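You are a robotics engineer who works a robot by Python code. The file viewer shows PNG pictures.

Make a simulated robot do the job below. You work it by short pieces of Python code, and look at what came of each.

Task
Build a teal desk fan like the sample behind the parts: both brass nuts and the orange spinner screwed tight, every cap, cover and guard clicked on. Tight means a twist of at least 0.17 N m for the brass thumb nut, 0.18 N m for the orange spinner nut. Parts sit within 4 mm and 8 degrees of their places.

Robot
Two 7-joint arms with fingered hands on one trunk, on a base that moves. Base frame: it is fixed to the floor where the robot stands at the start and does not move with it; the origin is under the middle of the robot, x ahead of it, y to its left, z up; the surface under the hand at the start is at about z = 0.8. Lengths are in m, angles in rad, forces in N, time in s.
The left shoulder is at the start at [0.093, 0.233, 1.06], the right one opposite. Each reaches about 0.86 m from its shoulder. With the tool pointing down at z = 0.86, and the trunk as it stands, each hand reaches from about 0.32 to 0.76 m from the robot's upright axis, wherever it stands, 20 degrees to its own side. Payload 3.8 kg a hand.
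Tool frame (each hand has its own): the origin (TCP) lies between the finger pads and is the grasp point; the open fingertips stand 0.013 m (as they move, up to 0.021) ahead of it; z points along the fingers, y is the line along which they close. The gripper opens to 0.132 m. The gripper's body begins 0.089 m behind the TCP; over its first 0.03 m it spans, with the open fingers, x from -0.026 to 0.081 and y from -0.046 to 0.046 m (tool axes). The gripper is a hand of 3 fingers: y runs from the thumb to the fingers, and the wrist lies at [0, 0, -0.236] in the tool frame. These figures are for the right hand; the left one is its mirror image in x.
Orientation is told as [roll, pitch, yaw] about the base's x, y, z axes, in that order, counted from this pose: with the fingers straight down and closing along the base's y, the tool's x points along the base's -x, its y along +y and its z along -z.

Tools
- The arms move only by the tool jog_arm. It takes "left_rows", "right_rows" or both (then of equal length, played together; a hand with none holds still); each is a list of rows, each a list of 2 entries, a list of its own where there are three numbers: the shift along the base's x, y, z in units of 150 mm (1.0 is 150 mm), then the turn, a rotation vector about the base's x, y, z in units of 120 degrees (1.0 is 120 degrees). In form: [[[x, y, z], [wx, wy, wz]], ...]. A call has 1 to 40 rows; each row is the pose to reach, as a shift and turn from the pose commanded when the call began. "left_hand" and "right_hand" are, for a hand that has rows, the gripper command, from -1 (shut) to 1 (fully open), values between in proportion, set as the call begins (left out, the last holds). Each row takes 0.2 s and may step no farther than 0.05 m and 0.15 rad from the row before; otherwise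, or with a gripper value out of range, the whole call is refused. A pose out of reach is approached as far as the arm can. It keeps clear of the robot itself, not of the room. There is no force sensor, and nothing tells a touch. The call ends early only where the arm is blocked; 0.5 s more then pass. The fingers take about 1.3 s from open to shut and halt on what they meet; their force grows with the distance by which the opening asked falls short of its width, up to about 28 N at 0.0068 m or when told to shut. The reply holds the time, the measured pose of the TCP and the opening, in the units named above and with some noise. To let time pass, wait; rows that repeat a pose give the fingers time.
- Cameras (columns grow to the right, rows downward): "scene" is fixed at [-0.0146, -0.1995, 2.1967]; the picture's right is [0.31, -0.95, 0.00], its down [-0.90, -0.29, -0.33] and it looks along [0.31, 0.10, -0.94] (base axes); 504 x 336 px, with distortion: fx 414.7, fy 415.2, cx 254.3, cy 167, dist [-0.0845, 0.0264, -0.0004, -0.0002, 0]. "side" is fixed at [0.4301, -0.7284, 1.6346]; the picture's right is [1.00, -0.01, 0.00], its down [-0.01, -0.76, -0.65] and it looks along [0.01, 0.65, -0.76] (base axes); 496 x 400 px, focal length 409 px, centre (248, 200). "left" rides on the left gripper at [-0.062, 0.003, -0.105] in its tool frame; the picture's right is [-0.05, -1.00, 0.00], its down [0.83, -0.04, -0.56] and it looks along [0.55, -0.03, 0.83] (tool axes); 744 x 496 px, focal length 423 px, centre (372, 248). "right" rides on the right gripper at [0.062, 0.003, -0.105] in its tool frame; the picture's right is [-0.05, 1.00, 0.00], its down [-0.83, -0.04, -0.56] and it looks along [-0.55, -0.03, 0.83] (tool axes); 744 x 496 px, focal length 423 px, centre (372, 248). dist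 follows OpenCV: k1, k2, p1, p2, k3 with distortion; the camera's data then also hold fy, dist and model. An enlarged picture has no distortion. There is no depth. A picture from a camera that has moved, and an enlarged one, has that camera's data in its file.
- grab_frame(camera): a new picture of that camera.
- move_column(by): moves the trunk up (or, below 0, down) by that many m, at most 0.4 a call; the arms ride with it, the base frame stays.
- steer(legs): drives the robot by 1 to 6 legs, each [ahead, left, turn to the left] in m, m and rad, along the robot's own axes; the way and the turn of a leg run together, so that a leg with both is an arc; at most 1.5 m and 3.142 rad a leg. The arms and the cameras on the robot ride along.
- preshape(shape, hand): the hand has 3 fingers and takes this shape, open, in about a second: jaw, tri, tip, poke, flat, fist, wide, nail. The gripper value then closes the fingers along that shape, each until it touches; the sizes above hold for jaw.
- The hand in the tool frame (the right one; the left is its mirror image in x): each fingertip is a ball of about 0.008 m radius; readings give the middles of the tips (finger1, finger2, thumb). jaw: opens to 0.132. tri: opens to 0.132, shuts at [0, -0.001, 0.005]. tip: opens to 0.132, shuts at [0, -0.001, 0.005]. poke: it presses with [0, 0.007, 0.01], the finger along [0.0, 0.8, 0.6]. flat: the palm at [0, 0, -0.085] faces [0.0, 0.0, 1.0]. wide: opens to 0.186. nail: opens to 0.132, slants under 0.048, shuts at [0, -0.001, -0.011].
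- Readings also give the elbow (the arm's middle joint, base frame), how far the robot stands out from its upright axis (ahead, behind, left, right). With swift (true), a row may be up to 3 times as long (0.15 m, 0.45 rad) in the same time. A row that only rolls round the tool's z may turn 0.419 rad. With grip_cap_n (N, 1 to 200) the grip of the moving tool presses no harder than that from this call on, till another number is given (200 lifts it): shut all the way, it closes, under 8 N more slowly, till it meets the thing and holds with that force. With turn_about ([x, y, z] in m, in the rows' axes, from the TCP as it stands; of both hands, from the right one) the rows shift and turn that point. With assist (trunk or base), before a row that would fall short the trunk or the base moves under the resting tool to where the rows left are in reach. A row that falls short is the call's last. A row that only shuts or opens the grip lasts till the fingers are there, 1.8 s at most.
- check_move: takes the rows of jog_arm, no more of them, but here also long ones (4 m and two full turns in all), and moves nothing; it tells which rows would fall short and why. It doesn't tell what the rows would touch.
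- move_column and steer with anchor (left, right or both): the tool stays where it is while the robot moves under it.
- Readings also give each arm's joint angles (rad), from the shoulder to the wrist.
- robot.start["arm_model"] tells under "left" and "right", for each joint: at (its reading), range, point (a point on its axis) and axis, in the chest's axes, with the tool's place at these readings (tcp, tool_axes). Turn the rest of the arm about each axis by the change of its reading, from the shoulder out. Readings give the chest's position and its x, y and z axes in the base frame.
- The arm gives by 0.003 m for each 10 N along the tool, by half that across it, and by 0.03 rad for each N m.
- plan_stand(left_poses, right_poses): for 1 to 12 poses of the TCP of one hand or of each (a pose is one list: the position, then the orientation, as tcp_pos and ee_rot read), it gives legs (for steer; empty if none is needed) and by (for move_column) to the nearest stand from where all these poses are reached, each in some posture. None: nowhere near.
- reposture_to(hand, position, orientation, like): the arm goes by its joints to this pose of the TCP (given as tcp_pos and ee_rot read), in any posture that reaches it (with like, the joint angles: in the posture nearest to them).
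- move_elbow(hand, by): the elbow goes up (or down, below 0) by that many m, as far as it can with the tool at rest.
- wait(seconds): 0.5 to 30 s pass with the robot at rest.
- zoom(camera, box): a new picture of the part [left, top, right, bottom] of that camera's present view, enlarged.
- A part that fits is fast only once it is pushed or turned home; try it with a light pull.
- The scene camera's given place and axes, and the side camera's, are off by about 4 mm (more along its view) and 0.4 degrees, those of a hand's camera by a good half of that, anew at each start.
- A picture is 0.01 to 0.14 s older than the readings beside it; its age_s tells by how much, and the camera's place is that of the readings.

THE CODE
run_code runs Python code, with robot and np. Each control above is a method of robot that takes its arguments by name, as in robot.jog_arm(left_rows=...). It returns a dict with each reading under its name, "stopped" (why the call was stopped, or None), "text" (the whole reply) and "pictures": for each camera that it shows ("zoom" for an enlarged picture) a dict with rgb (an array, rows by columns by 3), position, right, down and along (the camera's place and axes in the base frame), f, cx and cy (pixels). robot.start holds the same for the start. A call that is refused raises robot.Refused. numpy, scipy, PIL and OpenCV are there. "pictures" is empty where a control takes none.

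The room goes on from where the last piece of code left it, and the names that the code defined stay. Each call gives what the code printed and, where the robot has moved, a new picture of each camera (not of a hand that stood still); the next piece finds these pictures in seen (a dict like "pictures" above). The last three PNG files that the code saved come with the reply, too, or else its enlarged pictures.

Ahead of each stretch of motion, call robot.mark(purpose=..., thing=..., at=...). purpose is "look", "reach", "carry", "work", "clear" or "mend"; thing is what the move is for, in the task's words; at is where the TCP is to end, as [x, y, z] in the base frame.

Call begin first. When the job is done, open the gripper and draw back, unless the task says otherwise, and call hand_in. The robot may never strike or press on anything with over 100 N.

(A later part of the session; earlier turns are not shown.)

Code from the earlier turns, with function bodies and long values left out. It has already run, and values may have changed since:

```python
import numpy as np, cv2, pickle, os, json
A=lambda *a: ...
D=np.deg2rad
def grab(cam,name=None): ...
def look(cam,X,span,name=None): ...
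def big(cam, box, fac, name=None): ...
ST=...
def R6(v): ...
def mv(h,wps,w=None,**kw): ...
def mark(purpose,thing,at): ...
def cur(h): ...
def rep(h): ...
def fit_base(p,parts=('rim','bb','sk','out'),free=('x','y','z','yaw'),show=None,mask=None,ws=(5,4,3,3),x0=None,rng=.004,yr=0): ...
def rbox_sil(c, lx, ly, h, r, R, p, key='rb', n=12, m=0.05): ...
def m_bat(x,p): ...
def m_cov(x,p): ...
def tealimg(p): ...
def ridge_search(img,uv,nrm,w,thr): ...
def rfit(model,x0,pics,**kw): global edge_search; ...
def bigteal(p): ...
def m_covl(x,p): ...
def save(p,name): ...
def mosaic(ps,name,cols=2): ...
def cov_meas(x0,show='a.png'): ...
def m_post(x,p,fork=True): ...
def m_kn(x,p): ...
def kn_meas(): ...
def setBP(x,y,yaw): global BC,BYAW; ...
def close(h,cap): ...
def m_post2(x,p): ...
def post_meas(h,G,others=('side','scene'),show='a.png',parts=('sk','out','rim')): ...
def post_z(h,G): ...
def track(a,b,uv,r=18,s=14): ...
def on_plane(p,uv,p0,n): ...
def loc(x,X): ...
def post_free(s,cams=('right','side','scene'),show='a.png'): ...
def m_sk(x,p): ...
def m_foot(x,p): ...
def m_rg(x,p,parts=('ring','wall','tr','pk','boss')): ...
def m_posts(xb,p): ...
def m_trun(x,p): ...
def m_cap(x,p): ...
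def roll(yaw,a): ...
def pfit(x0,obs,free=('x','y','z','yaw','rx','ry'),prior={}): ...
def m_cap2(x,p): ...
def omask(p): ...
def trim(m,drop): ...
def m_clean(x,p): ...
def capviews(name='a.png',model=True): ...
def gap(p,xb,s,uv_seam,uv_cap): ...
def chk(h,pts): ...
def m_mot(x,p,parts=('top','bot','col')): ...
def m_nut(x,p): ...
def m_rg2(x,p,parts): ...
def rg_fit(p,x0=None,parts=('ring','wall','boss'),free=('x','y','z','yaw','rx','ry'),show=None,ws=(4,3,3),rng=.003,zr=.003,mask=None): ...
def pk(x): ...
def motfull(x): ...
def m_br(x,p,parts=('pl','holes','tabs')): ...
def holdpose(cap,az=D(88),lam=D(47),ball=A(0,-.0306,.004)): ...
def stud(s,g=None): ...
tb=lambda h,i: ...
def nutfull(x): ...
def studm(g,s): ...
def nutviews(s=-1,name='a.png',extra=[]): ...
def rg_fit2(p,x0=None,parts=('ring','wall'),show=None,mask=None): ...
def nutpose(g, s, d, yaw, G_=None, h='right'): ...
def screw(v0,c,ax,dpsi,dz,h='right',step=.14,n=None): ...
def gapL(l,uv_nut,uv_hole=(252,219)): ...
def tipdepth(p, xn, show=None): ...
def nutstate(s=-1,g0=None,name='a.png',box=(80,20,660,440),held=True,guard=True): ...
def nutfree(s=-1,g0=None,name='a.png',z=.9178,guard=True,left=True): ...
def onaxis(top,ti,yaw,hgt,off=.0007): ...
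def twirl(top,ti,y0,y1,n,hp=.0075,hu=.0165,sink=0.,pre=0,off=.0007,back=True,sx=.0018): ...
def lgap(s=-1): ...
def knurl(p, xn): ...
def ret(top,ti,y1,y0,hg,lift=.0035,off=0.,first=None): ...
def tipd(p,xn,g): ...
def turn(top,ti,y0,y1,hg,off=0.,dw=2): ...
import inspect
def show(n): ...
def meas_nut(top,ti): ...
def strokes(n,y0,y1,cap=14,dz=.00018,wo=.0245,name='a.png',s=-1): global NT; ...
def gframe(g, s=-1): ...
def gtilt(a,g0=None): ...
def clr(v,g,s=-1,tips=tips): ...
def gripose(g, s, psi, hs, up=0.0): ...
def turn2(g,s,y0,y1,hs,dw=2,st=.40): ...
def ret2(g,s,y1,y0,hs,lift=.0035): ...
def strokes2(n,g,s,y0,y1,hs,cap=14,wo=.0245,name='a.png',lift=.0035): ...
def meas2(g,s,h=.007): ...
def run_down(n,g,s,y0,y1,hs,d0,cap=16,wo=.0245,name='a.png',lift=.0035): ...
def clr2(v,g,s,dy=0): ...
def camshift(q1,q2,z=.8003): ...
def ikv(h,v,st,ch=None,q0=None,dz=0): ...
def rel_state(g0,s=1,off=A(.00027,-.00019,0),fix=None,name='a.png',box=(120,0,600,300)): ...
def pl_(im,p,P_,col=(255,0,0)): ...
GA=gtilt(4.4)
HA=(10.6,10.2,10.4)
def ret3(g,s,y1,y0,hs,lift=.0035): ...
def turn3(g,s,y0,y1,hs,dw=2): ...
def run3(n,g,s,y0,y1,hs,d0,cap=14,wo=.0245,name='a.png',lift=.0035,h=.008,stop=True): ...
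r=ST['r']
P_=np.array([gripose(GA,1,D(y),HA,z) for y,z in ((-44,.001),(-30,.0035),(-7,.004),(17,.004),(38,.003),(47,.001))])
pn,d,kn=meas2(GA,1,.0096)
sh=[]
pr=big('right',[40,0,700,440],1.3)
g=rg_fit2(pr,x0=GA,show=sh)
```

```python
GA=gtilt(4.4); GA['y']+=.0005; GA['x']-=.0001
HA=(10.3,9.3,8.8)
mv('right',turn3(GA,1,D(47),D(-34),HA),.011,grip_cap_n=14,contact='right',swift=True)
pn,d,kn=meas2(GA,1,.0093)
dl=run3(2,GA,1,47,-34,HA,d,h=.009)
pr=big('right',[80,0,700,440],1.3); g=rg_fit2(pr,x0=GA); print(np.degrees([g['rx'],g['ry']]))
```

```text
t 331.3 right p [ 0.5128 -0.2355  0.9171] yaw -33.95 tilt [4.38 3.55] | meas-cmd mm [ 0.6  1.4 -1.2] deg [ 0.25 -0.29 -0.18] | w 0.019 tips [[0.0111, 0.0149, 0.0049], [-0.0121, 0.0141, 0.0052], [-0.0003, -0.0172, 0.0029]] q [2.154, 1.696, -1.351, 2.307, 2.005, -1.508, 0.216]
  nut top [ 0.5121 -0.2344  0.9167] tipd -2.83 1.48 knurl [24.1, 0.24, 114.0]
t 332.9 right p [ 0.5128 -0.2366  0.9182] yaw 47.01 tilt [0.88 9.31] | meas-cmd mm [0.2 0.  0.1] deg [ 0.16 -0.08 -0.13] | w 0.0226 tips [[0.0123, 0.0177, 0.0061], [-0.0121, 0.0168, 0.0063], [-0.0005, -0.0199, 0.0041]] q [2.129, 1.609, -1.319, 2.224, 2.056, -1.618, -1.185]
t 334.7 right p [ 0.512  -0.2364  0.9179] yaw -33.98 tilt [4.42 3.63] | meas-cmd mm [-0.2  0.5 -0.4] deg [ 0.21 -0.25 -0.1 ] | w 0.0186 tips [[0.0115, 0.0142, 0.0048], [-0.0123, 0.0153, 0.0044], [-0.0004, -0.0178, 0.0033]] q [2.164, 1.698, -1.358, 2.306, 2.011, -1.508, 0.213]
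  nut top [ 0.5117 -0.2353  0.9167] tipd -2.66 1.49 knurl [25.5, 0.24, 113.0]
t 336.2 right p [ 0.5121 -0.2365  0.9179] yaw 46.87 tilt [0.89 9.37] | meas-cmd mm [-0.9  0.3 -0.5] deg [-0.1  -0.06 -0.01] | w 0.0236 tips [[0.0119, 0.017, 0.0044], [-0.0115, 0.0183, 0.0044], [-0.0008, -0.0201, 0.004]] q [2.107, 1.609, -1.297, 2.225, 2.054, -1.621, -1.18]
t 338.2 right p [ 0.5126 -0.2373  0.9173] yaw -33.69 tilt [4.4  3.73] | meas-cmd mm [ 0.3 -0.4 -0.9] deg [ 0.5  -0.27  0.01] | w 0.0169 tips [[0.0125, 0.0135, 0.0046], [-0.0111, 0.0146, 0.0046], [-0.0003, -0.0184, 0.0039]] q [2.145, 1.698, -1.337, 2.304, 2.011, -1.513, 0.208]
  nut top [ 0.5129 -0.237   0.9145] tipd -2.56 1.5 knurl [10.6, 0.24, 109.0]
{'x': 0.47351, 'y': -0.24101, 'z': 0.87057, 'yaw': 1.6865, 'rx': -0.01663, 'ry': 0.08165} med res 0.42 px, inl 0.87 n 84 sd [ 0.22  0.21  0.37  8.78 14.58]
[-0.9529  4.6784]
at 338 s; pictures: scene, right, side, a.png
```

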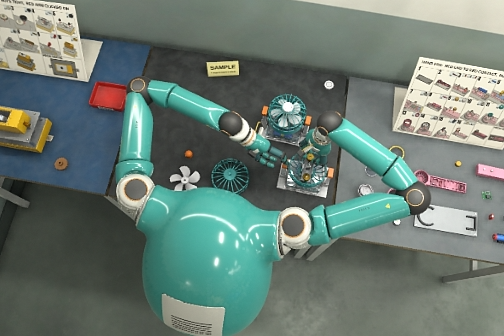

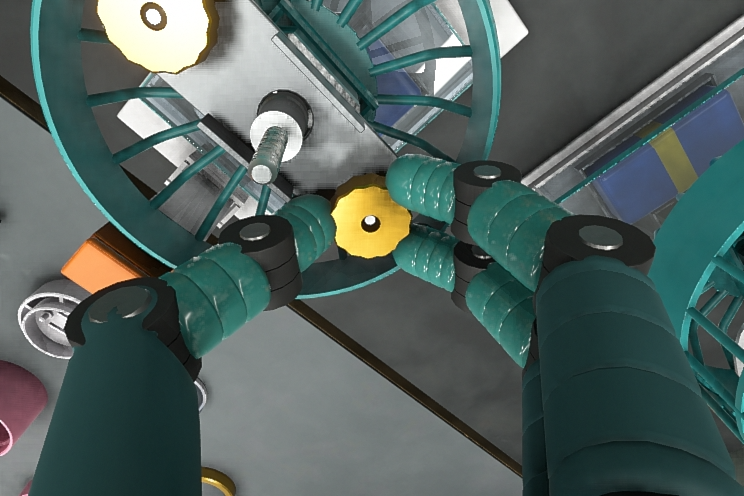

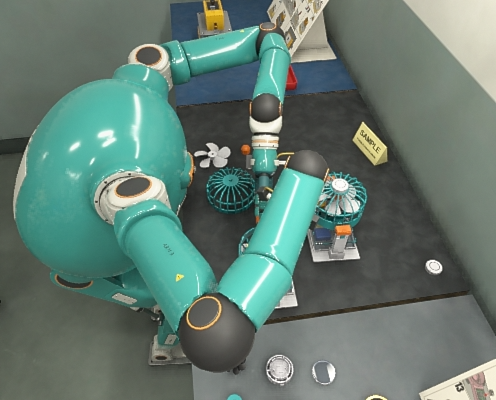

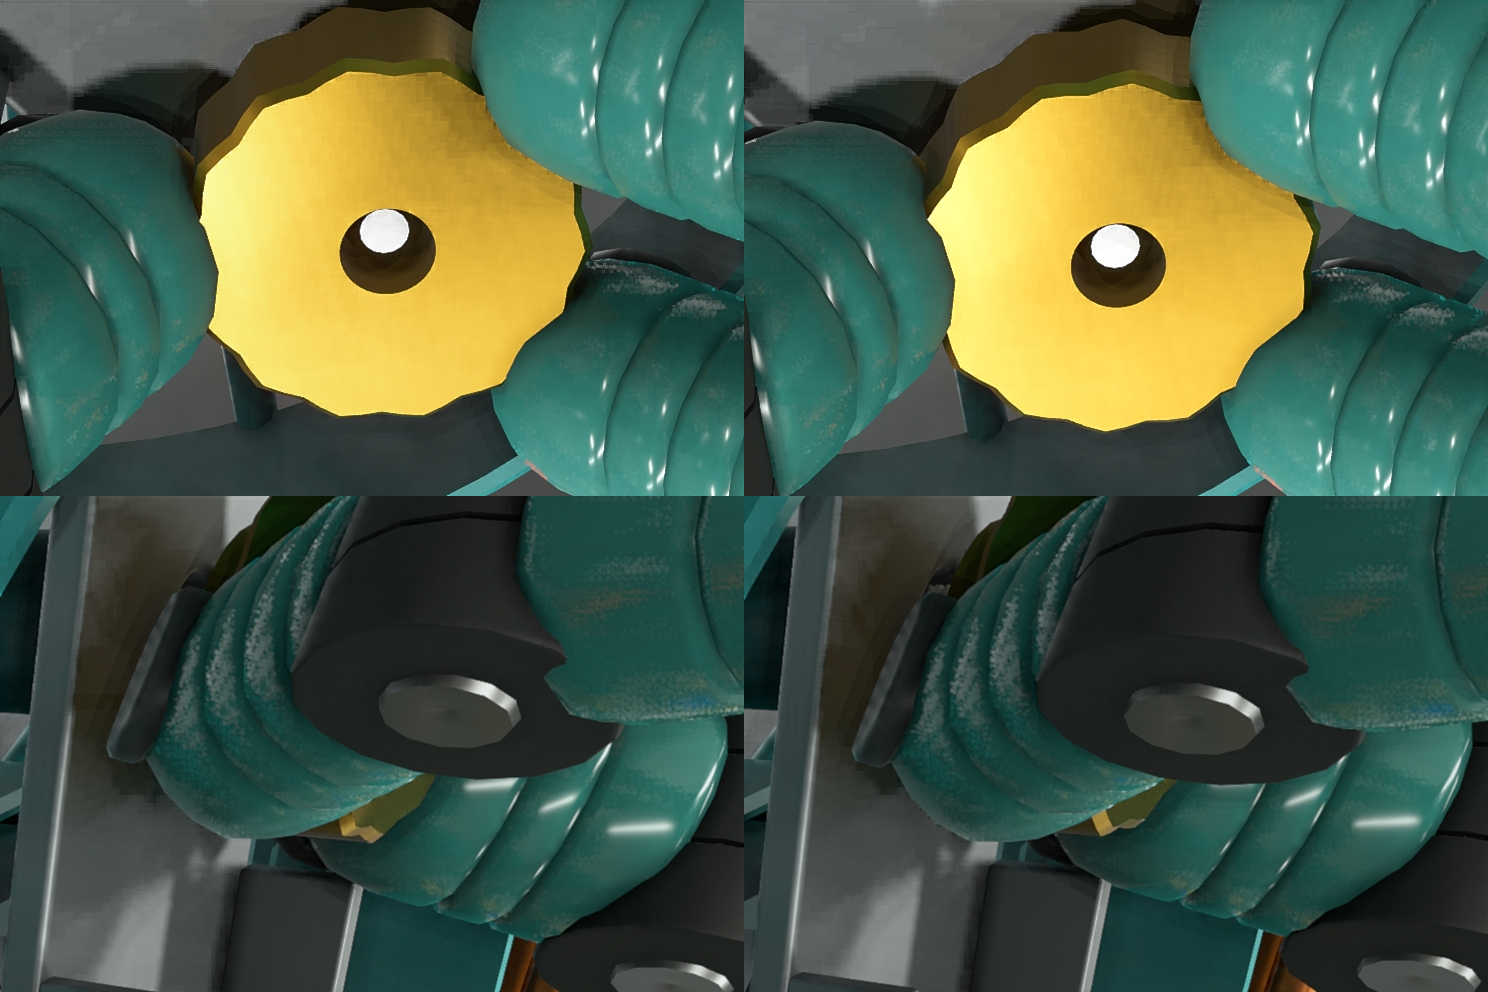

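```python
HA=(10.0,9.0,8.5)
dl=run3(6,GA,1,48,-34,HA,dl,h=.0085,wo=.027)
```

```text
t 339.8 right p [ 0.5125 -0.237   0.9177] yaw 47.93 tilt [0.86 9.41] | meas-cmd mm [-0.2 -0.6 -0.4] deg [0.01 0.04 0.02] | w 0.0278 tips [[0.0123, 0.0209, 0.005], [-0.0122, 0.0217, 0.0039], [-0.0001, -0.0211, 0.0034]] q [2.115, 1.607, -1.314, 2.22, 2.054, -1.62, -1.204]
t 342.4 right p [ 0.5125 -0.2363  0.9174] yaw -34.05 tilt [4.44 3.82] | meas-cmd mm [ 0.3  0.6 -0.5] deg [ 0.14 -0.22  0.09] | w 0.0205 tips [[0.0129, 0.0147, 0.0046], [-0.0124, 0.0146, 0.004], [0.0001, -0.0193, 0.0029]] q [2.171, 1.696, -1.365, 2.304, 2.012, -1.508, 0.213]
  nut top [ 0.5122 -0.2359  0.9147] tipd -2.33 1.5 knurl [9.9, 0.24, 122.0]
t 344.1 right p [ 0.5133 -0.236   0.9182] yaw 47.86 tilt [0.84 9.32] | meas-cmd mm [1.3 1.1 0.6] deg [-0.12 -0.   -0.15] | w 0.0249 tips [[0.0119, 0.0175, 0.004], [-0.0122, 0.0169, 0.0044], [0.0004, -0.02, 0.0027]] q [2.098, 1.606, -1.286, 2.22, 2.051, -1.625, -1.196]
t 346.0 right p [ 0.5121 -0.2374  0.9177] yaw -33.79 tilt [4.45 3.48] | meas-cmd mm [-0.1 -0.5 -0.2] deg [ 0.4  -0.22 -0.24] | w 0.019 tips [[0.0117, 0.0141, 0.0028], [-0.012, 0.0141, 0.0048], [0.0001, -0.0183, 0.0032]] q [2.147, 1.7, -1.332, 2.307, 2.011, -1.515, 0.211]
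  nut top [ 0.5119 -0.2373  0.9144] tipd -2.19 1.51 knurl [9.3, 0.24, 120.0]
t 347.6 right p [ 0.5125 -0.2373  0.9178] yaw 47.97 tilt [0.84 9.45] | meas-cmd mm [-0.2 -1.2 -0.3] deg [ 0.08 -0.01  0.08] | w 0.0247 tips [[0.0116, 0.0178, 0.0046], [-0.013, 0.0181, 0.0052], [-0.0002, -0.0204, 0.0037]] q [2.145, 1.613, -1.333, 2.22, 2.063, -1.62, -1.206]
t 349.4 right p [ 0.5124 -0.2378  0.9176] yaw -33.97 tilt [4.53 3.64] | meas-cmd mm [ 0.2 -0.9 -0.3] deg [ 0.22 -0.13 -0.08] | w 0.0191 tips [[0.0117, 0.0138, 0.0042], [-0.0126, 0.0135, 0.0035], [-0.0003, -0.0187, 0.0037]] q [2.142, 1.7, -1.339, 2.306, 2.005, -1.506, 0.211]
  nut top [ 0.5111 -0.2371  0.9167] tipd -1.97 1.47 knurl [14.6, 0.24, 114.0]
t 351.2 right p [ 0.5123 -0.2364  0.9185] yaw 47.95 tilt [0.87 9.29] | meas-cmd mm [-0.5  0.3  1. ] deg [ 0.04  0.05 -0.2 ] | w 0.0284 tips [[0.0116, 0.0212, 0.0045], [-0.0122, 0.0217, 0.0052], [-0.0005, -0.0229, 0.0045]] q [2.135, 1.611, -1.325, 2.225, 2.056, -1.614, -1.201]
t 353.1 right p [ 0.5134 -0.236   0.9179] yaw -33.94 tilt [4.57 3.78] | meas-cmd mm [ 1.2  0.9 -0.1] deg [ 0.25 -0.09  0.05] | w 0.0181 tips [[0.0118, 0.0141, 0.0051], [-0.0122, 0.014, 0.0044], [0.0001, -0.0173, 0.0031]] q [2.189, 1.702, -1.379, 2.304, 2.016, -1.506, 0.208]
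  nut top [ 0.5132 -0.2356  0.9147] tipd -1.85 1.5 knurl [21.6, 0.24, 118.0]
t 354.8 right p [ 0.5123 -0.2358  0.9175] yaw 48.00 tilt [0.69 9.5 ] | meas-cmd mm [-0.6  1.5 -0.7] deg [ 0.13 -0.27  0.18] | w 0.0265 tips [[0.0123, 0.0196, 0.0046], [-0.0121, 0.0192, 0.0051], [0.0007, -0.021, 0.0044]] q [2.098, 1.6, -1.293, 2.222, 2.051, -1.625, -1.196]
t 356.7 right p [ 0.5126 -0.2373  0.9181] yaw -33.91 tilt [4.62 3.43] | meas-cmd mm [ 0.4 -0.4  0.1] deg [ 0.29 -0.05 -0.3 ] | w 0.0197 tips [[0.0119, 0.015, 0.0053], [-0.0119, 0.0151, 0.0046], [-0.0004, -0.0177, 0.003]] q [2.185, 1.707, -1.365, 2.307, 2.016, -1.51, 0.208]
  nut top [ 0.5124 -0.2362  0.9146] tipd -1.68 1.5 knurl [3.6, 0.24, 126.0]
t 358.4 right p [ 0.5131 -0.2369  0.9177] yaw 47.79 tilt [0.9  9.46] | meas-cmd mm [ 0.8 -0.4 -0.3] deg [-0.24  0.09  0.11] | w 0.0247 tips [[0.0123, 0.0188, 0.0053], [-0.0123, 0.0197, 0.0035], [-0.0003, -0.0196, 0.0045]] q [2.15, 1.611, -1.344, 2.217, 2.061, -1.616, -1.208]
t 360.3 right p [ 0.5119 -0.2373  0.9183] yaw -33.94 tilt [4.65 3.56] | meas-cmd mm [-0.3 -0.3  0.4] deg [ 0.25 -0.02 -0.17] | w 0.0193 tips [[0.0112, 0.014, 0.004], [-0.0123, 0.0148, 0.0037], [0.0002, -0.0176, 0.0031]] q [2.162, 1.703, -1.358, 2.309, 2.009, -1.503, 0.209]
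  nut top [ 0.5111 -0.2365  0.9167] tipd -1.49 1.48 knurl [2.2, 0.22, 116.0]
scaled a.png 0.806
at 360 s; pictures: scene, side, a.png
```

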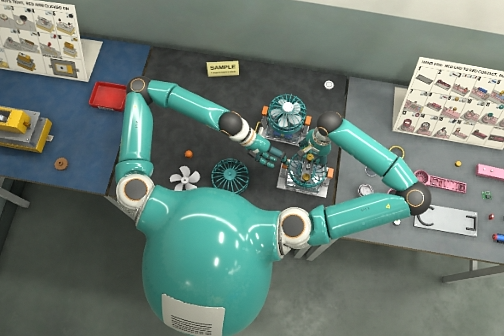

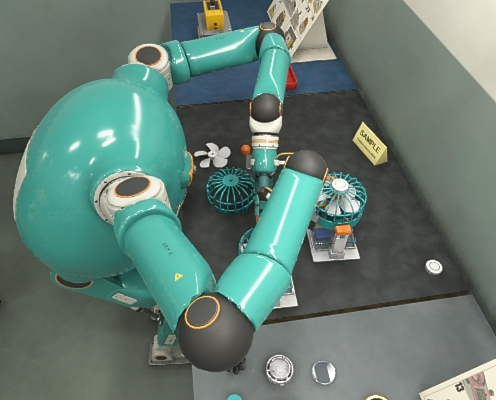

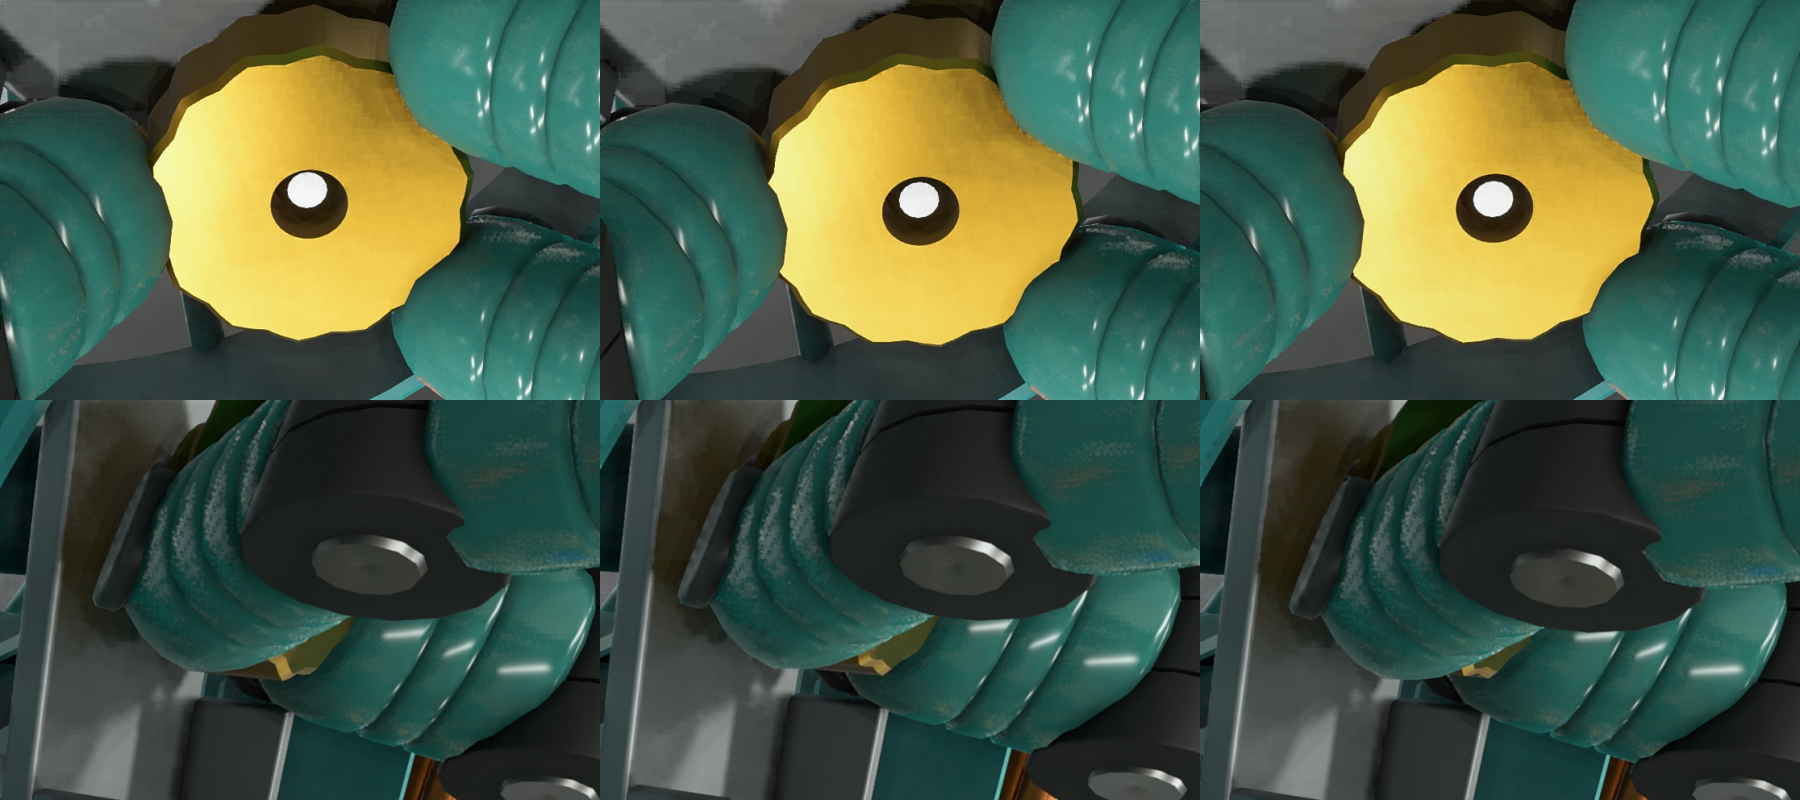

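```python
import io,contextlib
def quiet(f,*a,**k):
    b=io.StringIO()
    with contextlib.redirect_stdout(b): r=f(*a,**k)
    for l in b.getvalue().splitlines():
        if l.startswith('t '):
            if 'yaw -' in l: print(l.split('| w')[0].split(' ',3)[1],l.split('|')[1],l.split('tips')[1].split(' q ')[0])
        else: print(l)
    return r
d0=dl; HA=(9.6,8.6,8.1); dl=quiet(run3,4,GA,1,48,-34,HA,dl,h=.0076,wo=.027)
if dl-d0>.5:
    HA=(9.3,8.2,7.6); dl=quiet(run3,4,GA,1,48,-33,HA,dl,h=.007,wo=.027)
```

```text
363.9  meas-cmd mm [ 0.6 -0.   0.4] deg [ 0.13 -0.06 -0.23]   [[0.0122, 0.0156, 0.0048], [-0.0118, 0.0134, 0.0037], [-0.0005, -0.0182, 0.0033]]
  nut top [ 0.5123 -0.2363  0.9148] tipd -1.36 1.5 knurl [9.9, 0.24, 131.0]
367.5  meas-cmd mm [-2.  -0.3 -0.4] deg [ 0.88 -0.17  0.35]   [[0.0122, 0.0126, 0.0044], [-0.0117, 0.0118, 0.0025], [-0.0005, -0.018, 0.0032]]
  nut top [ 0.5093 -0.2371  0.9174] tipd -1.11 1.49 knurl [20.2, 0.23, 126.0]
371.4  meas-cmd mm [-2.   0.8  1.3] deg [ 1.78 -0.47  0.79]   [[0.0112, 0.0129, 0.0046], [-0.0116, 0.0131, 0.0037], [0.0003, -0.0185, 0.0029]]
  nut top [ 0.5133 -0.2382  0.9124] tipd -1.84 1.57 knurl [21.3, 0.21, 79.0]
advance -0.73
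scaled a.png 0.806
at 372 s; pictures: scene, side, a.png
```

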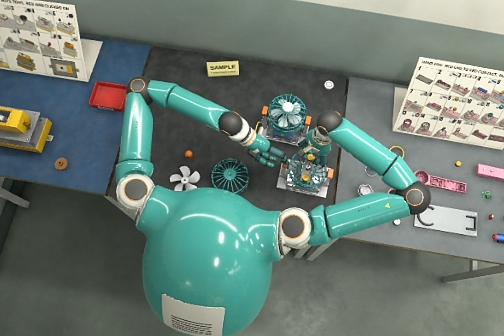

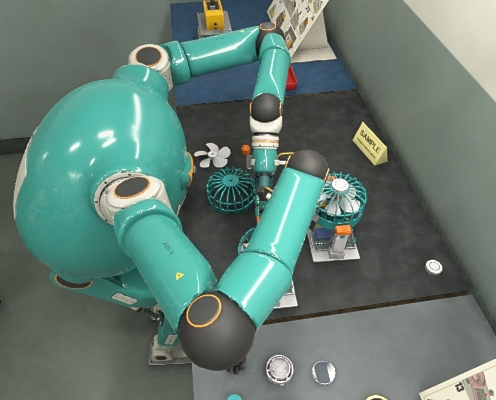

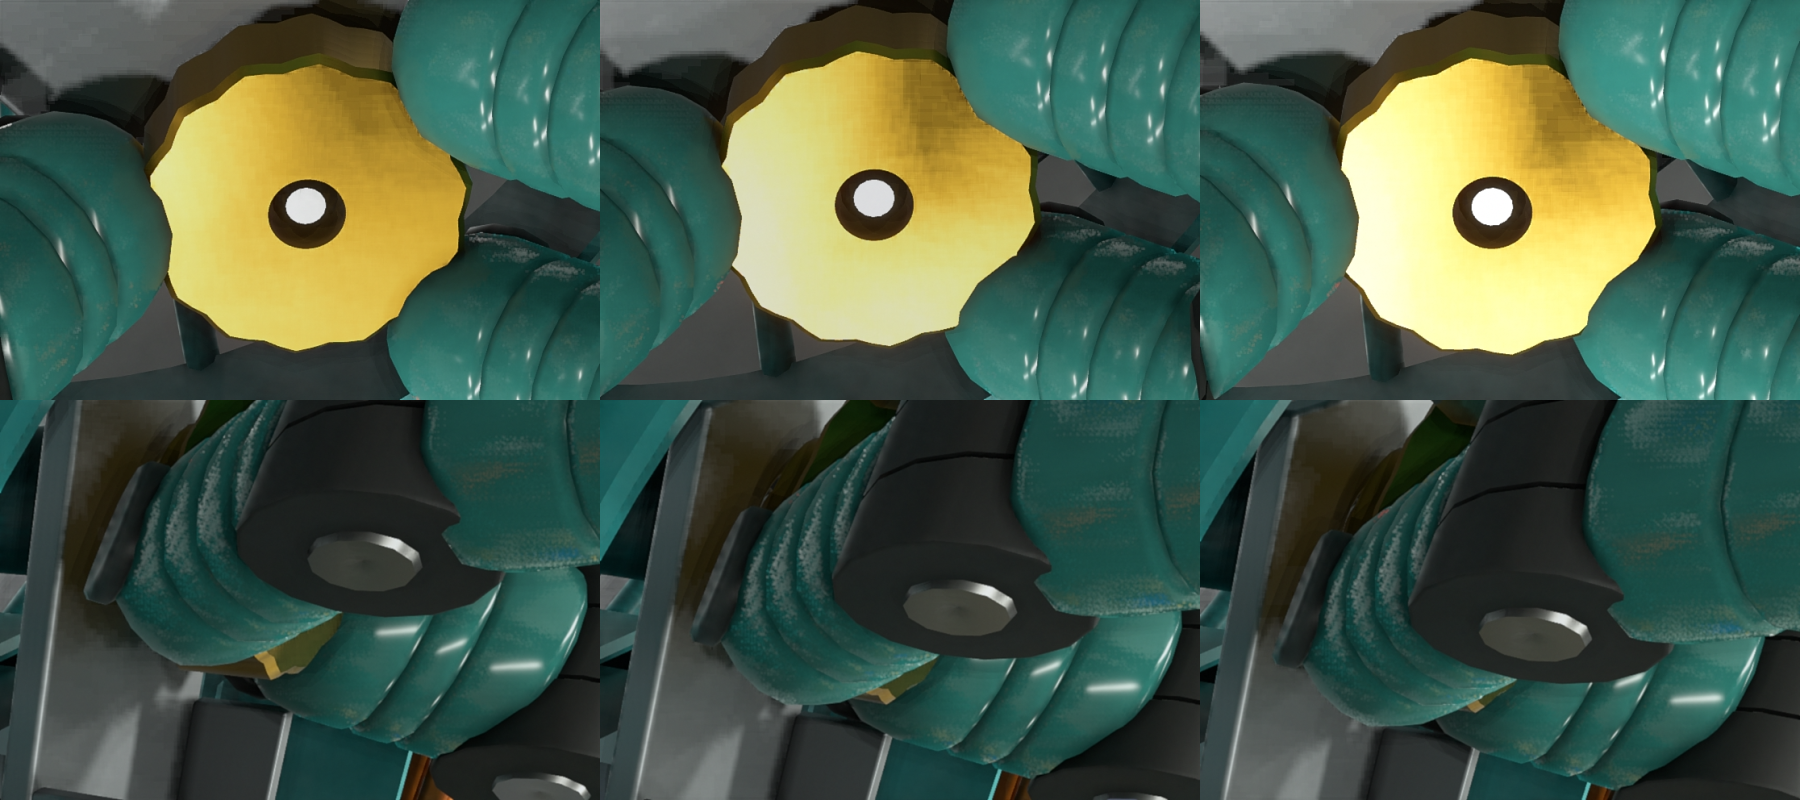

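```python
sh=[]; pr=big('right',[40,0,640,400],1.8); g=rg_fit2(pr,x0=gtilt(1),show=sh); print(np.degrees([g['rx'],g['ry']]))
save(pr,'a.png'); save(big('left',[380,0,744,300],3),'b.png')
u=cur('right'); o,F=gframe(g,1); print(np.round((u[:3]+np.array(ST['r']['right_fingertips'])@R6(u).T-o)@F*1000,1)); rep('left')
```

```text
{'x': 0.47392, 'y': -0.23906, 'z': 0.87269, 'yaw': 1.6865, 'rx': -0.00675, 'ry': 0.01218} med res 0.49 px, inl 0.88 n 104 sd [0.05 0.08 0.1  4.64 8.44]
[-0.3869  0.6978]
[[ -1.   15.9   6.3]
 [ 16.8   1.7   4.9]
 [-12.3 -15.4   5.9]]
t 371.4 left p [ 0.4683 -0.1405  0.9003] yaw -3.22 tilt [-44.     2.23] | meas-cmd mm [1.8 0.5 5.7] deg [-0.12 -1.04 -0.14] | w 0.0446 tips [[-0.0123, 0.0297, 0.0048], [0.0125, 0.0299, 0.0056], [-0.0002, -0.0315, 0.0042]] q [2.032, 0.782, -1.279, 2.162, -1.611, 0.798, 0.145]
at 372 s; pictures: a.png, b.png
```

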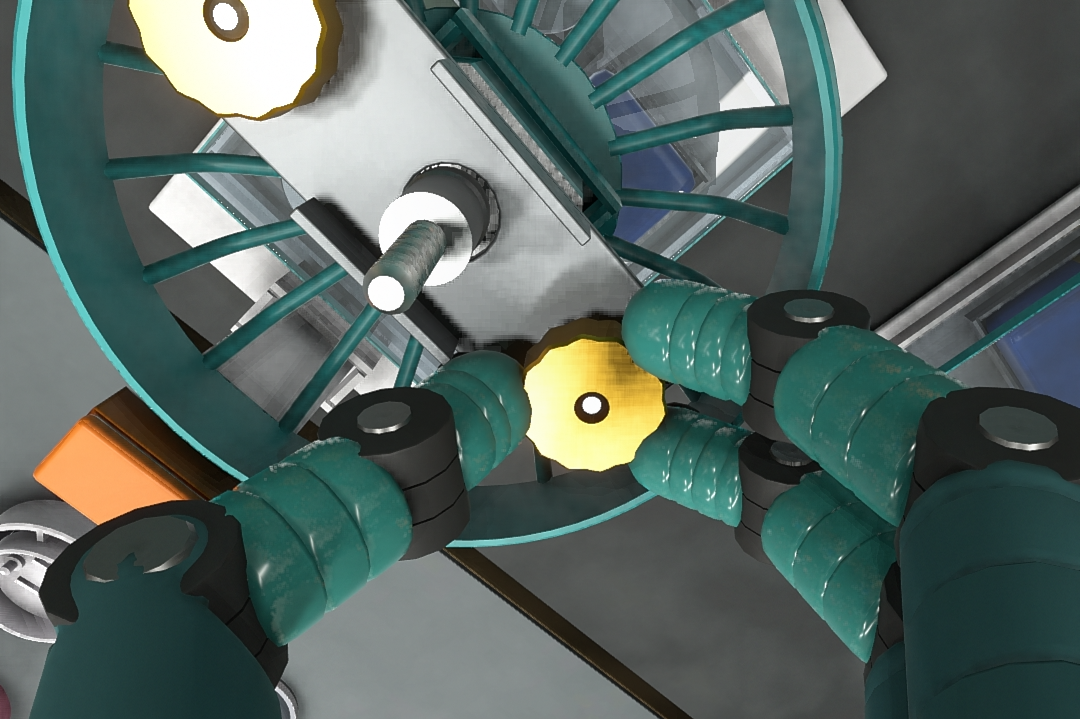

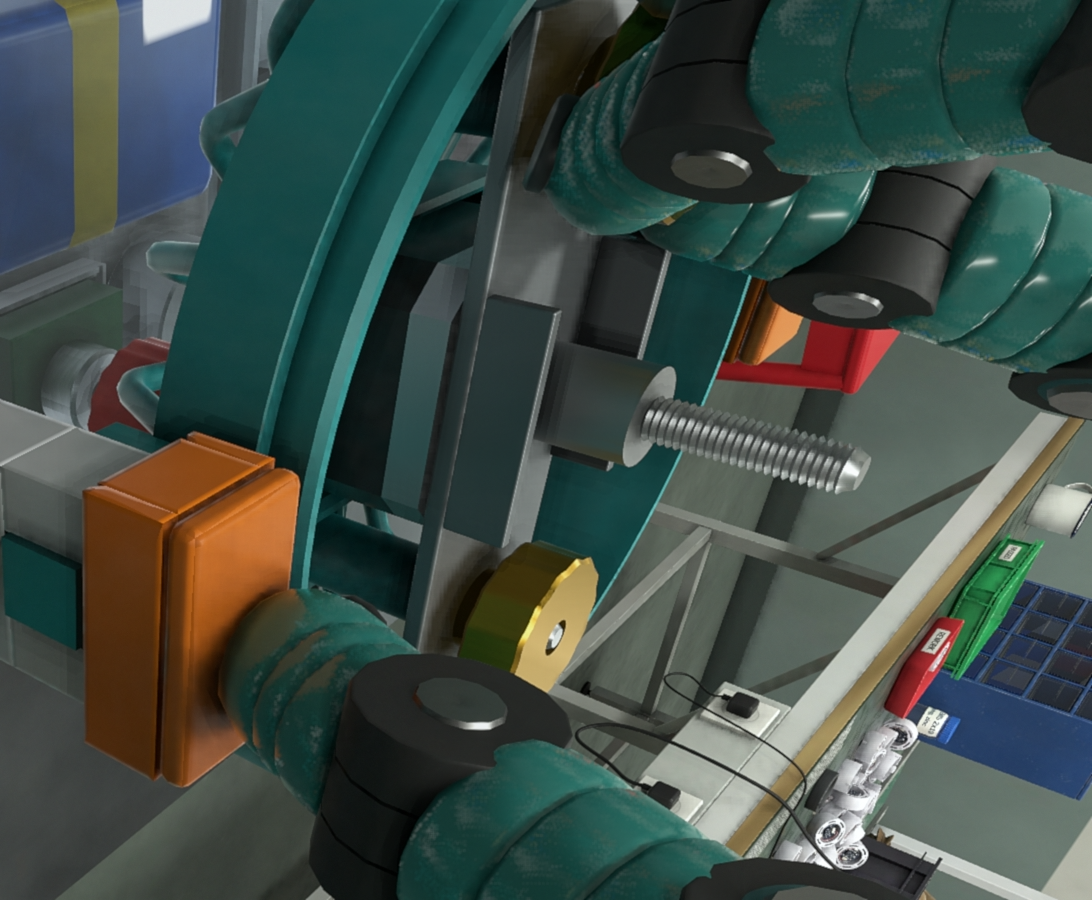

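```python
HA=(9.9,9.6,8.0)
P_=np.array([gripose(GA,1,D(y),HA,z) for y,z in ((-27,.002),(-12,.0045),(12,.0045),(35,.0035),(48,.0))])
mv('right',P_,.027,swift=True)
pn,d,kn=meas2(GA,1,.0075); pr=big('right',[40,0,700,440],1.3); g=rg_fit2(pr,x0=gtilt(2),verbose=False) if 'verbose' in inspect.signature(rg_fit2).parameters else rg_fit2(pr,x0=gtilt(2)); print(np.degrees([g['rx'],g['ry']]))
u=cur('right'); o,F=gframe(g,1); print(np.round((u[:3]+np.array(ST['r']['right_fingertips'])@R6(u).T-o)@F*1000,1))
mosaic([pr,pn,lgap(1)],'a.png')
```

```text
t 373.4 right p [ 0.5127 -0.236   0.9181] yaw 47.75 tilt [2.83 9.25] | meas-cmd mm [0.2 1.4 0.5] deg [-0.17 -0.2  -0.01] | w 0.0265 tips [[0.0125, 0.0199, 0.0051], [-0.0131, 0.0212, 0.0047], [0.0006, -0.0208, 0.0038]] q [2.082, 1.628, -1.295, 2.222, 2.056, -1.59, -1.225]
  nut top [ 0.5132 -0.2358  0.9155] tipd -1.05 1.47 knurl [1.3, 0.13, 131.0]
{'x': 0.47422, 'y': -0.23935, 'z': 0.87141, 'yaw': 1.6865, 'rx': -0.0015, 'ry': 0.08613} med res 0.42 px, inl 0.92 n 98 sd [0.08 0.17 0.21 5.05 7.19]
[-0.0858  4.935 ]
[[-24.3   6.2   9.4]
 [ -5.9  24.1   9.6]
 [ 11.4 -16.5   6.9]]
at 373 s; pictures: scene, right, side, a.png
```

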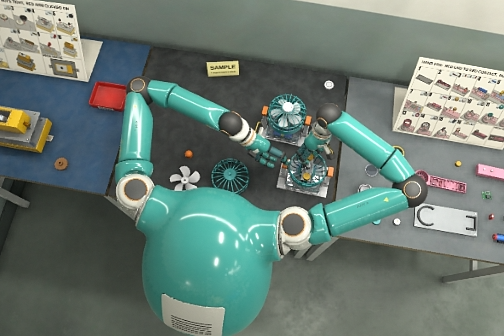

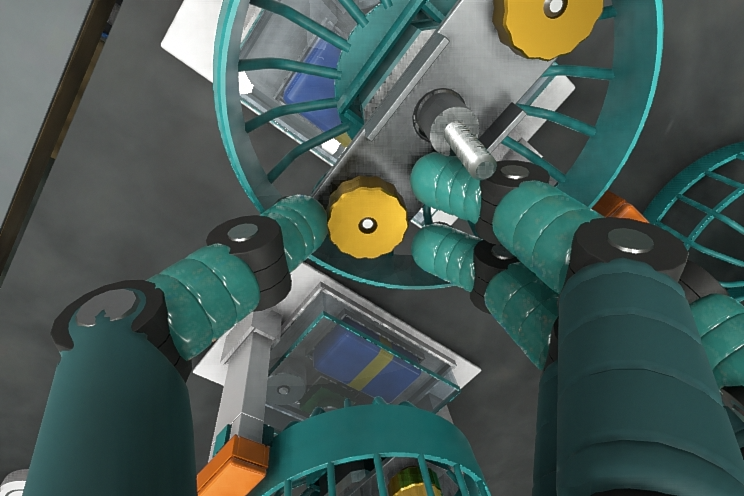

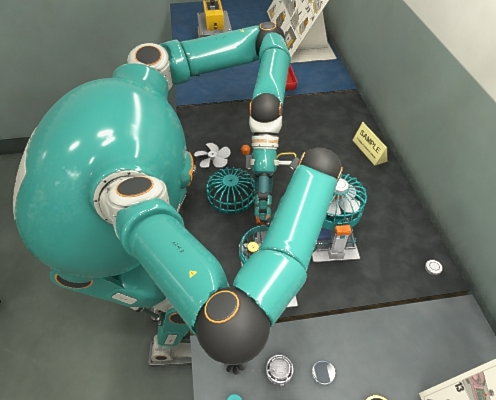

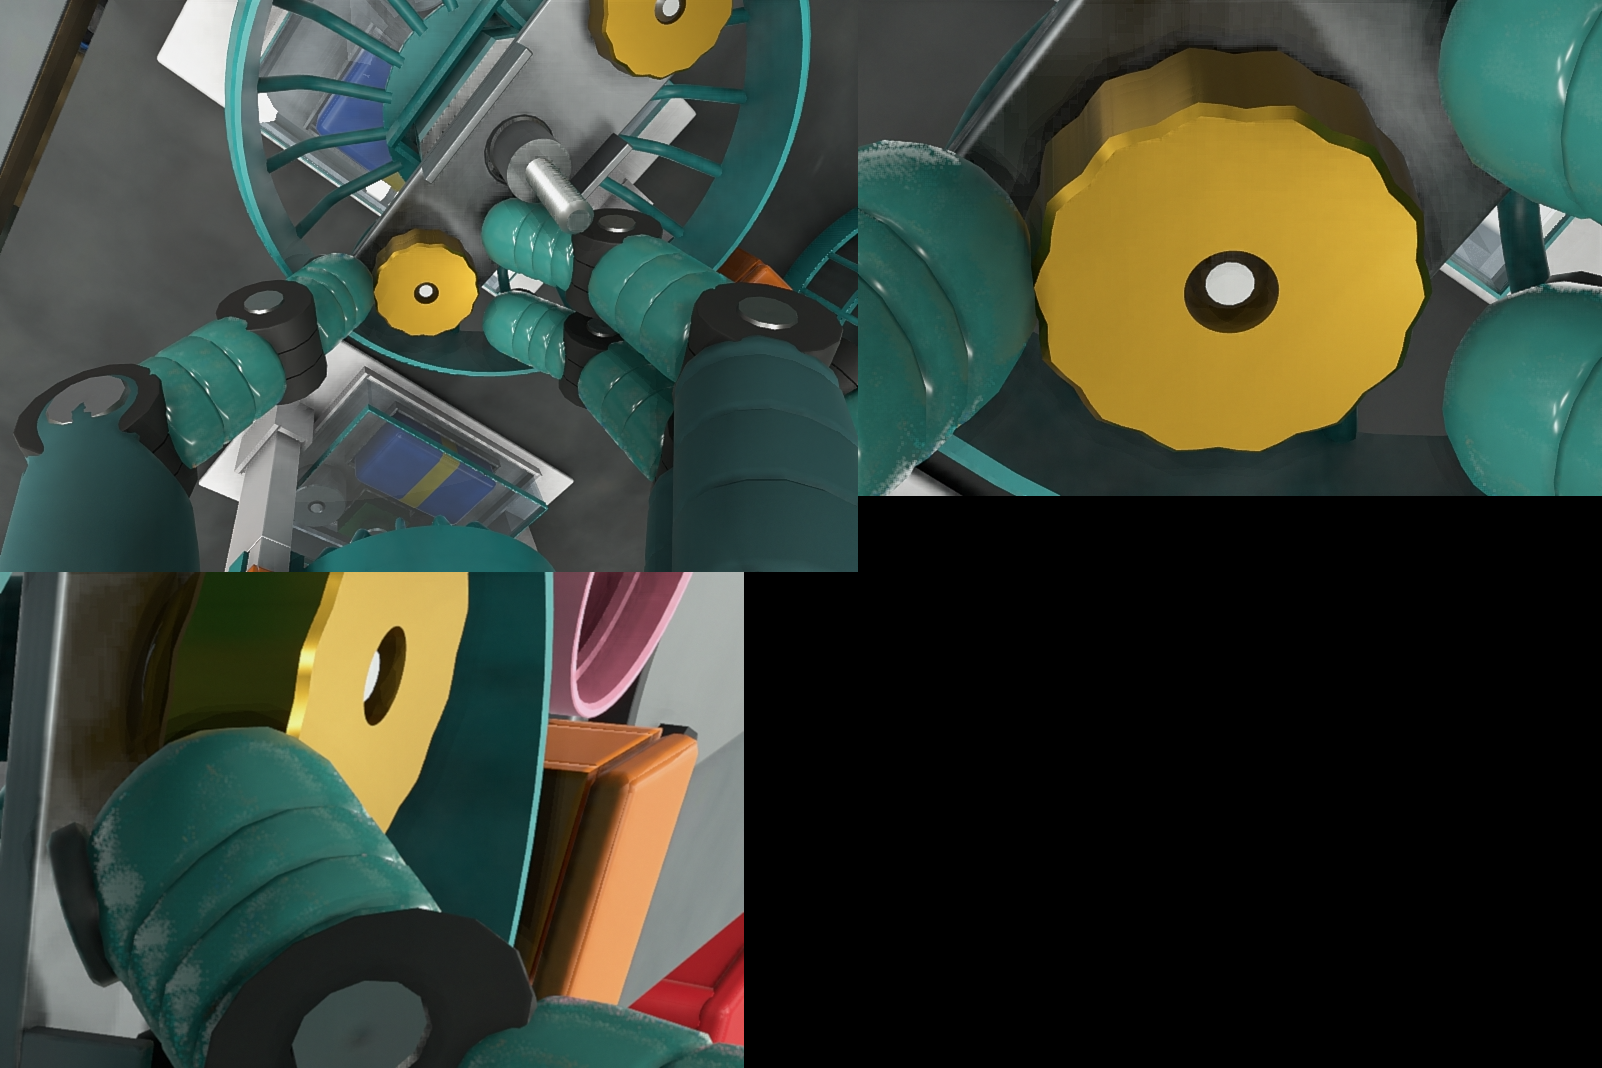

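```python
GA['x']+=.0015; GA['y']+=.0003
mv('right',turn3(GA,1,D(48),D(-26),HA),.011,grip_cap_n=14,contact='right',swift=True)
pn,d,kn=meas2(GA,1,.0072)
pr=big('right',[40,0,700,440],1.3); g=rg_fit2(pr,x0=gtilt(3)); print(np.degrees([g['rx'],g['ry']]))
u=cur('right'); o,F=gframe(g,1); print(np.round((u[:3]+np.array(ST['r']['right_fingertips'])@R6(u).T-o)@F*1000,1))
mosaic([pr,pn],'a.png')
```

```text
t 375.0 right p [ 0.5131 -0.2381  0.917 ] yaw -26.16 tilt [4.98 2.39] | meas-cmd mm [-0.5 -1.4 -0.9] deg [ 0.04 -0.15 -0.  ] | w 0.0212 tips [[0.0116, 0.0143, 0.0041], [-0.0113, 0.0161, 0.0032], [0.0004, -0.0191, 0.0029]] q [2.189, 1.716, -1.381, 2.321, 1.998, -1.489, 0.073]
  nut top [ 0.5133 -0.2369  0.9155] tipd -0.92 1.47 knurl [24.1, 0.22, 106.0]
{'x': 0.47499, 'y': -0.24195, 'z': 0.87109, 'yaw': 1.6865, 'rx': -0.01156, 'ry': 0.07825} med res 0.36 px, inl 0.88 n 93 sd [ 0.1   0.08  0.12  5.93 11.26]
[-0.6623  4.4831]
[[ -3.3  18.    9. ]
 [ 16.9   7.1   9.9]
 [-11.9 -16.2   6.6]]
at 375 s; pictures: scene, right, side, a.png
```

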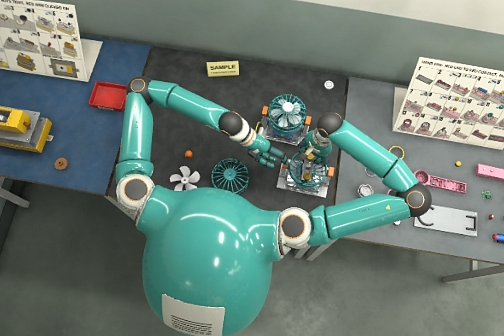

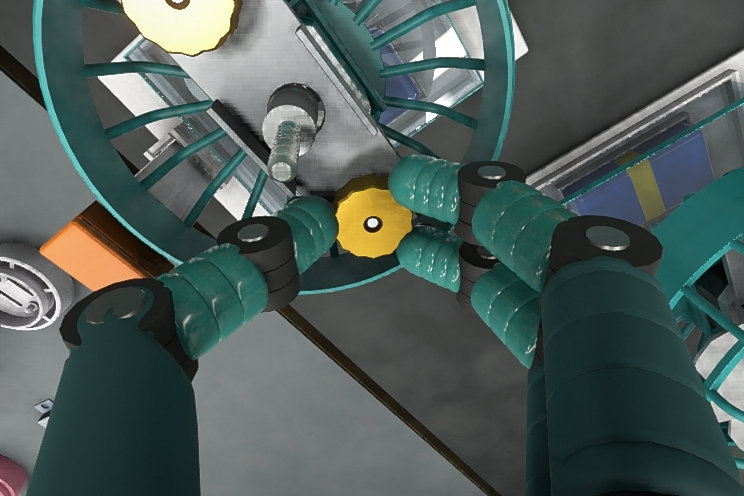

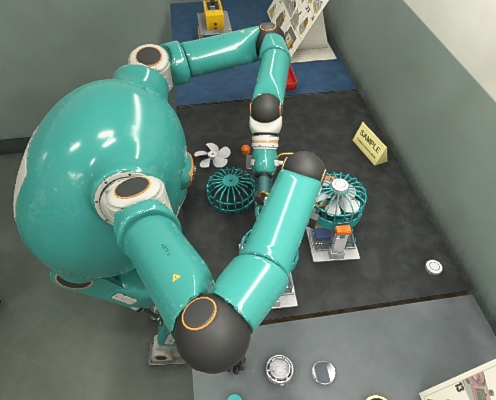

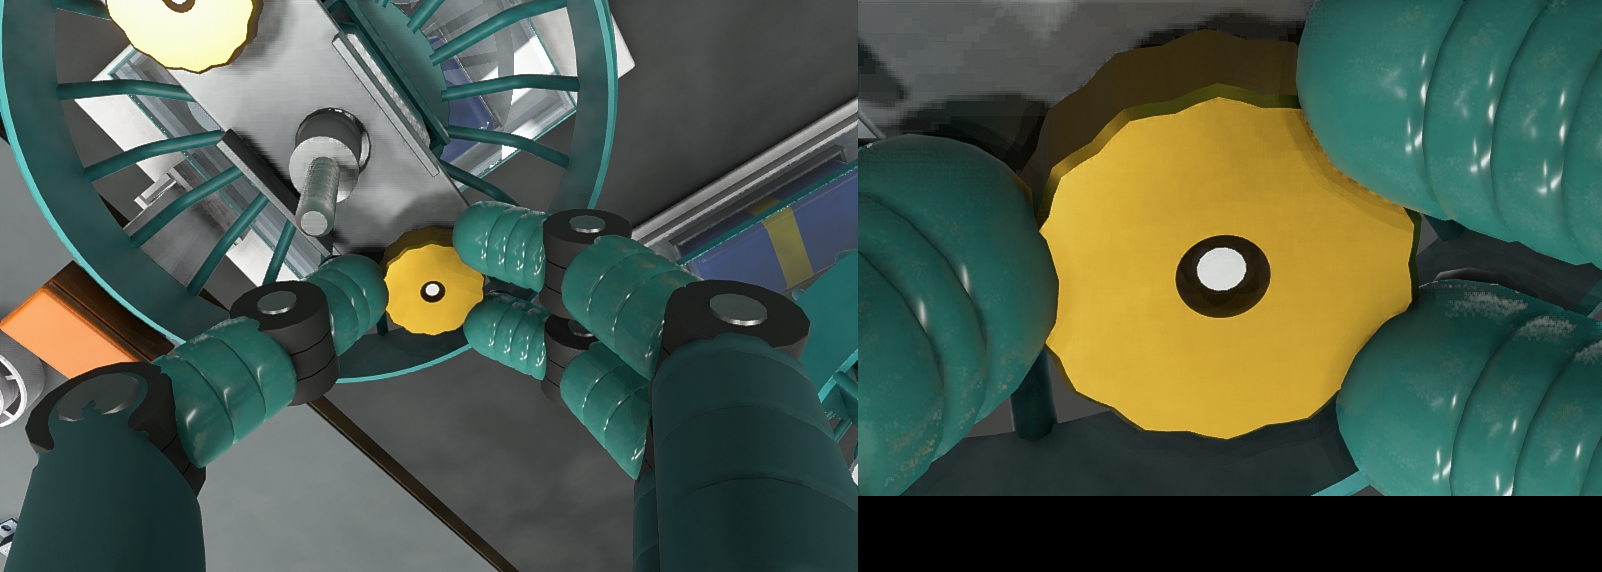

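```python
def run4(n,g,s,y0,y1,hs,d0,cap=14,wo=.027,name='a.png',lift=.0035,h=.007):
    ims=[];lg=[]
    for k in range(n):
        ya=ST['cmd']['right'][3]
        mv('right',ret3(g,s,ya,D(y0),hs,lift),wo,swift=True)
        mv('right',turn3(g,s,D(y0),D(y1),hs),.011,grip_cap_n=cap,contact='right',swift=True)
        e=cur('right')-ST['cmd']['right']; pn,d,kn=meas2(g,s,h); ims.append(pn); lg.append(lgap(s))
        if d-d0<.06 or d-d0>.5 or e[3]>D(.65) or np.hypot(e[0],e[1])>.0024: print('advance',d-d0,'lag',np.degrees(e[3])); break
        d0=d
    i=sorted(set([0,len(ims)//2,len(ims)-1])); mosaic([ims[k] for k in i]+[lg[k] for k in i],name,len(i)); return d
HA=(9.8,9.5,8.0)
dl=quiet(run4,6,GA,1,48,-27,HA,d,cap=15)
```

```text
378.5  meas-cmd mm [ 0.2 -0.2  0.4] deg [-0.18 -0.17  0.03]   [[0.0122, 0.0141, 0.0048], [-0.0117, 0.0155, 0.005], [0.0003, -0.0178, 0.0033]]
  nut top [ 0.5138 -0.2357  0.9139] tipd -0.79 1.48 knurl [4.0, 0.2, 98.0]
382.6  meas-cmd mm [ 0.2  0.3 -0.5] deg [-0.22 -0.01  0.12]   [[0.0118, 0.0146, 0.004], [-0.0123, 0.0156, 0.0047], [-0.0001, -0.0167, 0.0032]]
  nut top [ 0.5145 -0.2349  0.9151] tipd -0.61 1.47 knurl [9.6, 0.18, 103.0]
387.5  meas-cmd mm [-0.3  0.2 -0.5] deg [ 0.16  0.05 -0.31]   [[0.0123, 0.0143, 0.0041], [-0.0116, 0.0147, 0.0049], [-0.0003, -0.0189, 0.0023]]
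  nut top [ 0.513  -0.2362  0.9143] tipd -0.46 1.49 knurl [19.0, 0.24, 118.0]
390.9  meas-cmd mm [ 0.4  0.2 -0.4] deg [-0.04  0.16 -0.15]   [[0.0124, 0.0143, 0.0054], [-0.0116, 0.0148, 0.0054], [-0.0003, -0.0177, 0.0042]]
  nut top [ 0.5142 -0.236   0.9151] tipd -0.3 1.48 knurl [25.1, 0.24, 113.0]
394.3  meas-cmd mm [ 0.6  1.1 -1.4] deg [ 0.12 -0.15 -0.19]   [[0.0113, 0.0144, 0.0045], [-0.0121, 0.0151, 0.0042], [0.0, -0.018, 0.0037]]
  nut top [ 0.5144 -0.2349  0.9142] tipd -0.15 1.47 knurl [10.9, 0.23, 98.0]
399.1  meas-cmd mm [-0.4  0.1 -0.5] deg [-0.11  0.14 -0.02]   [[0.0125, 0.0142, 0.0039], [-0.0123, 0.0146, 0.0052], [-0.0004, -0.0187, 0.003]]
  nut top [ 0.5128 -0.2354  0.915 ] tipd -0.0 1.47 knurl [21.4, 0.23, 120.0]
scaled a.png 0.806
at 399 s; pictures: scene, side, a.png
```

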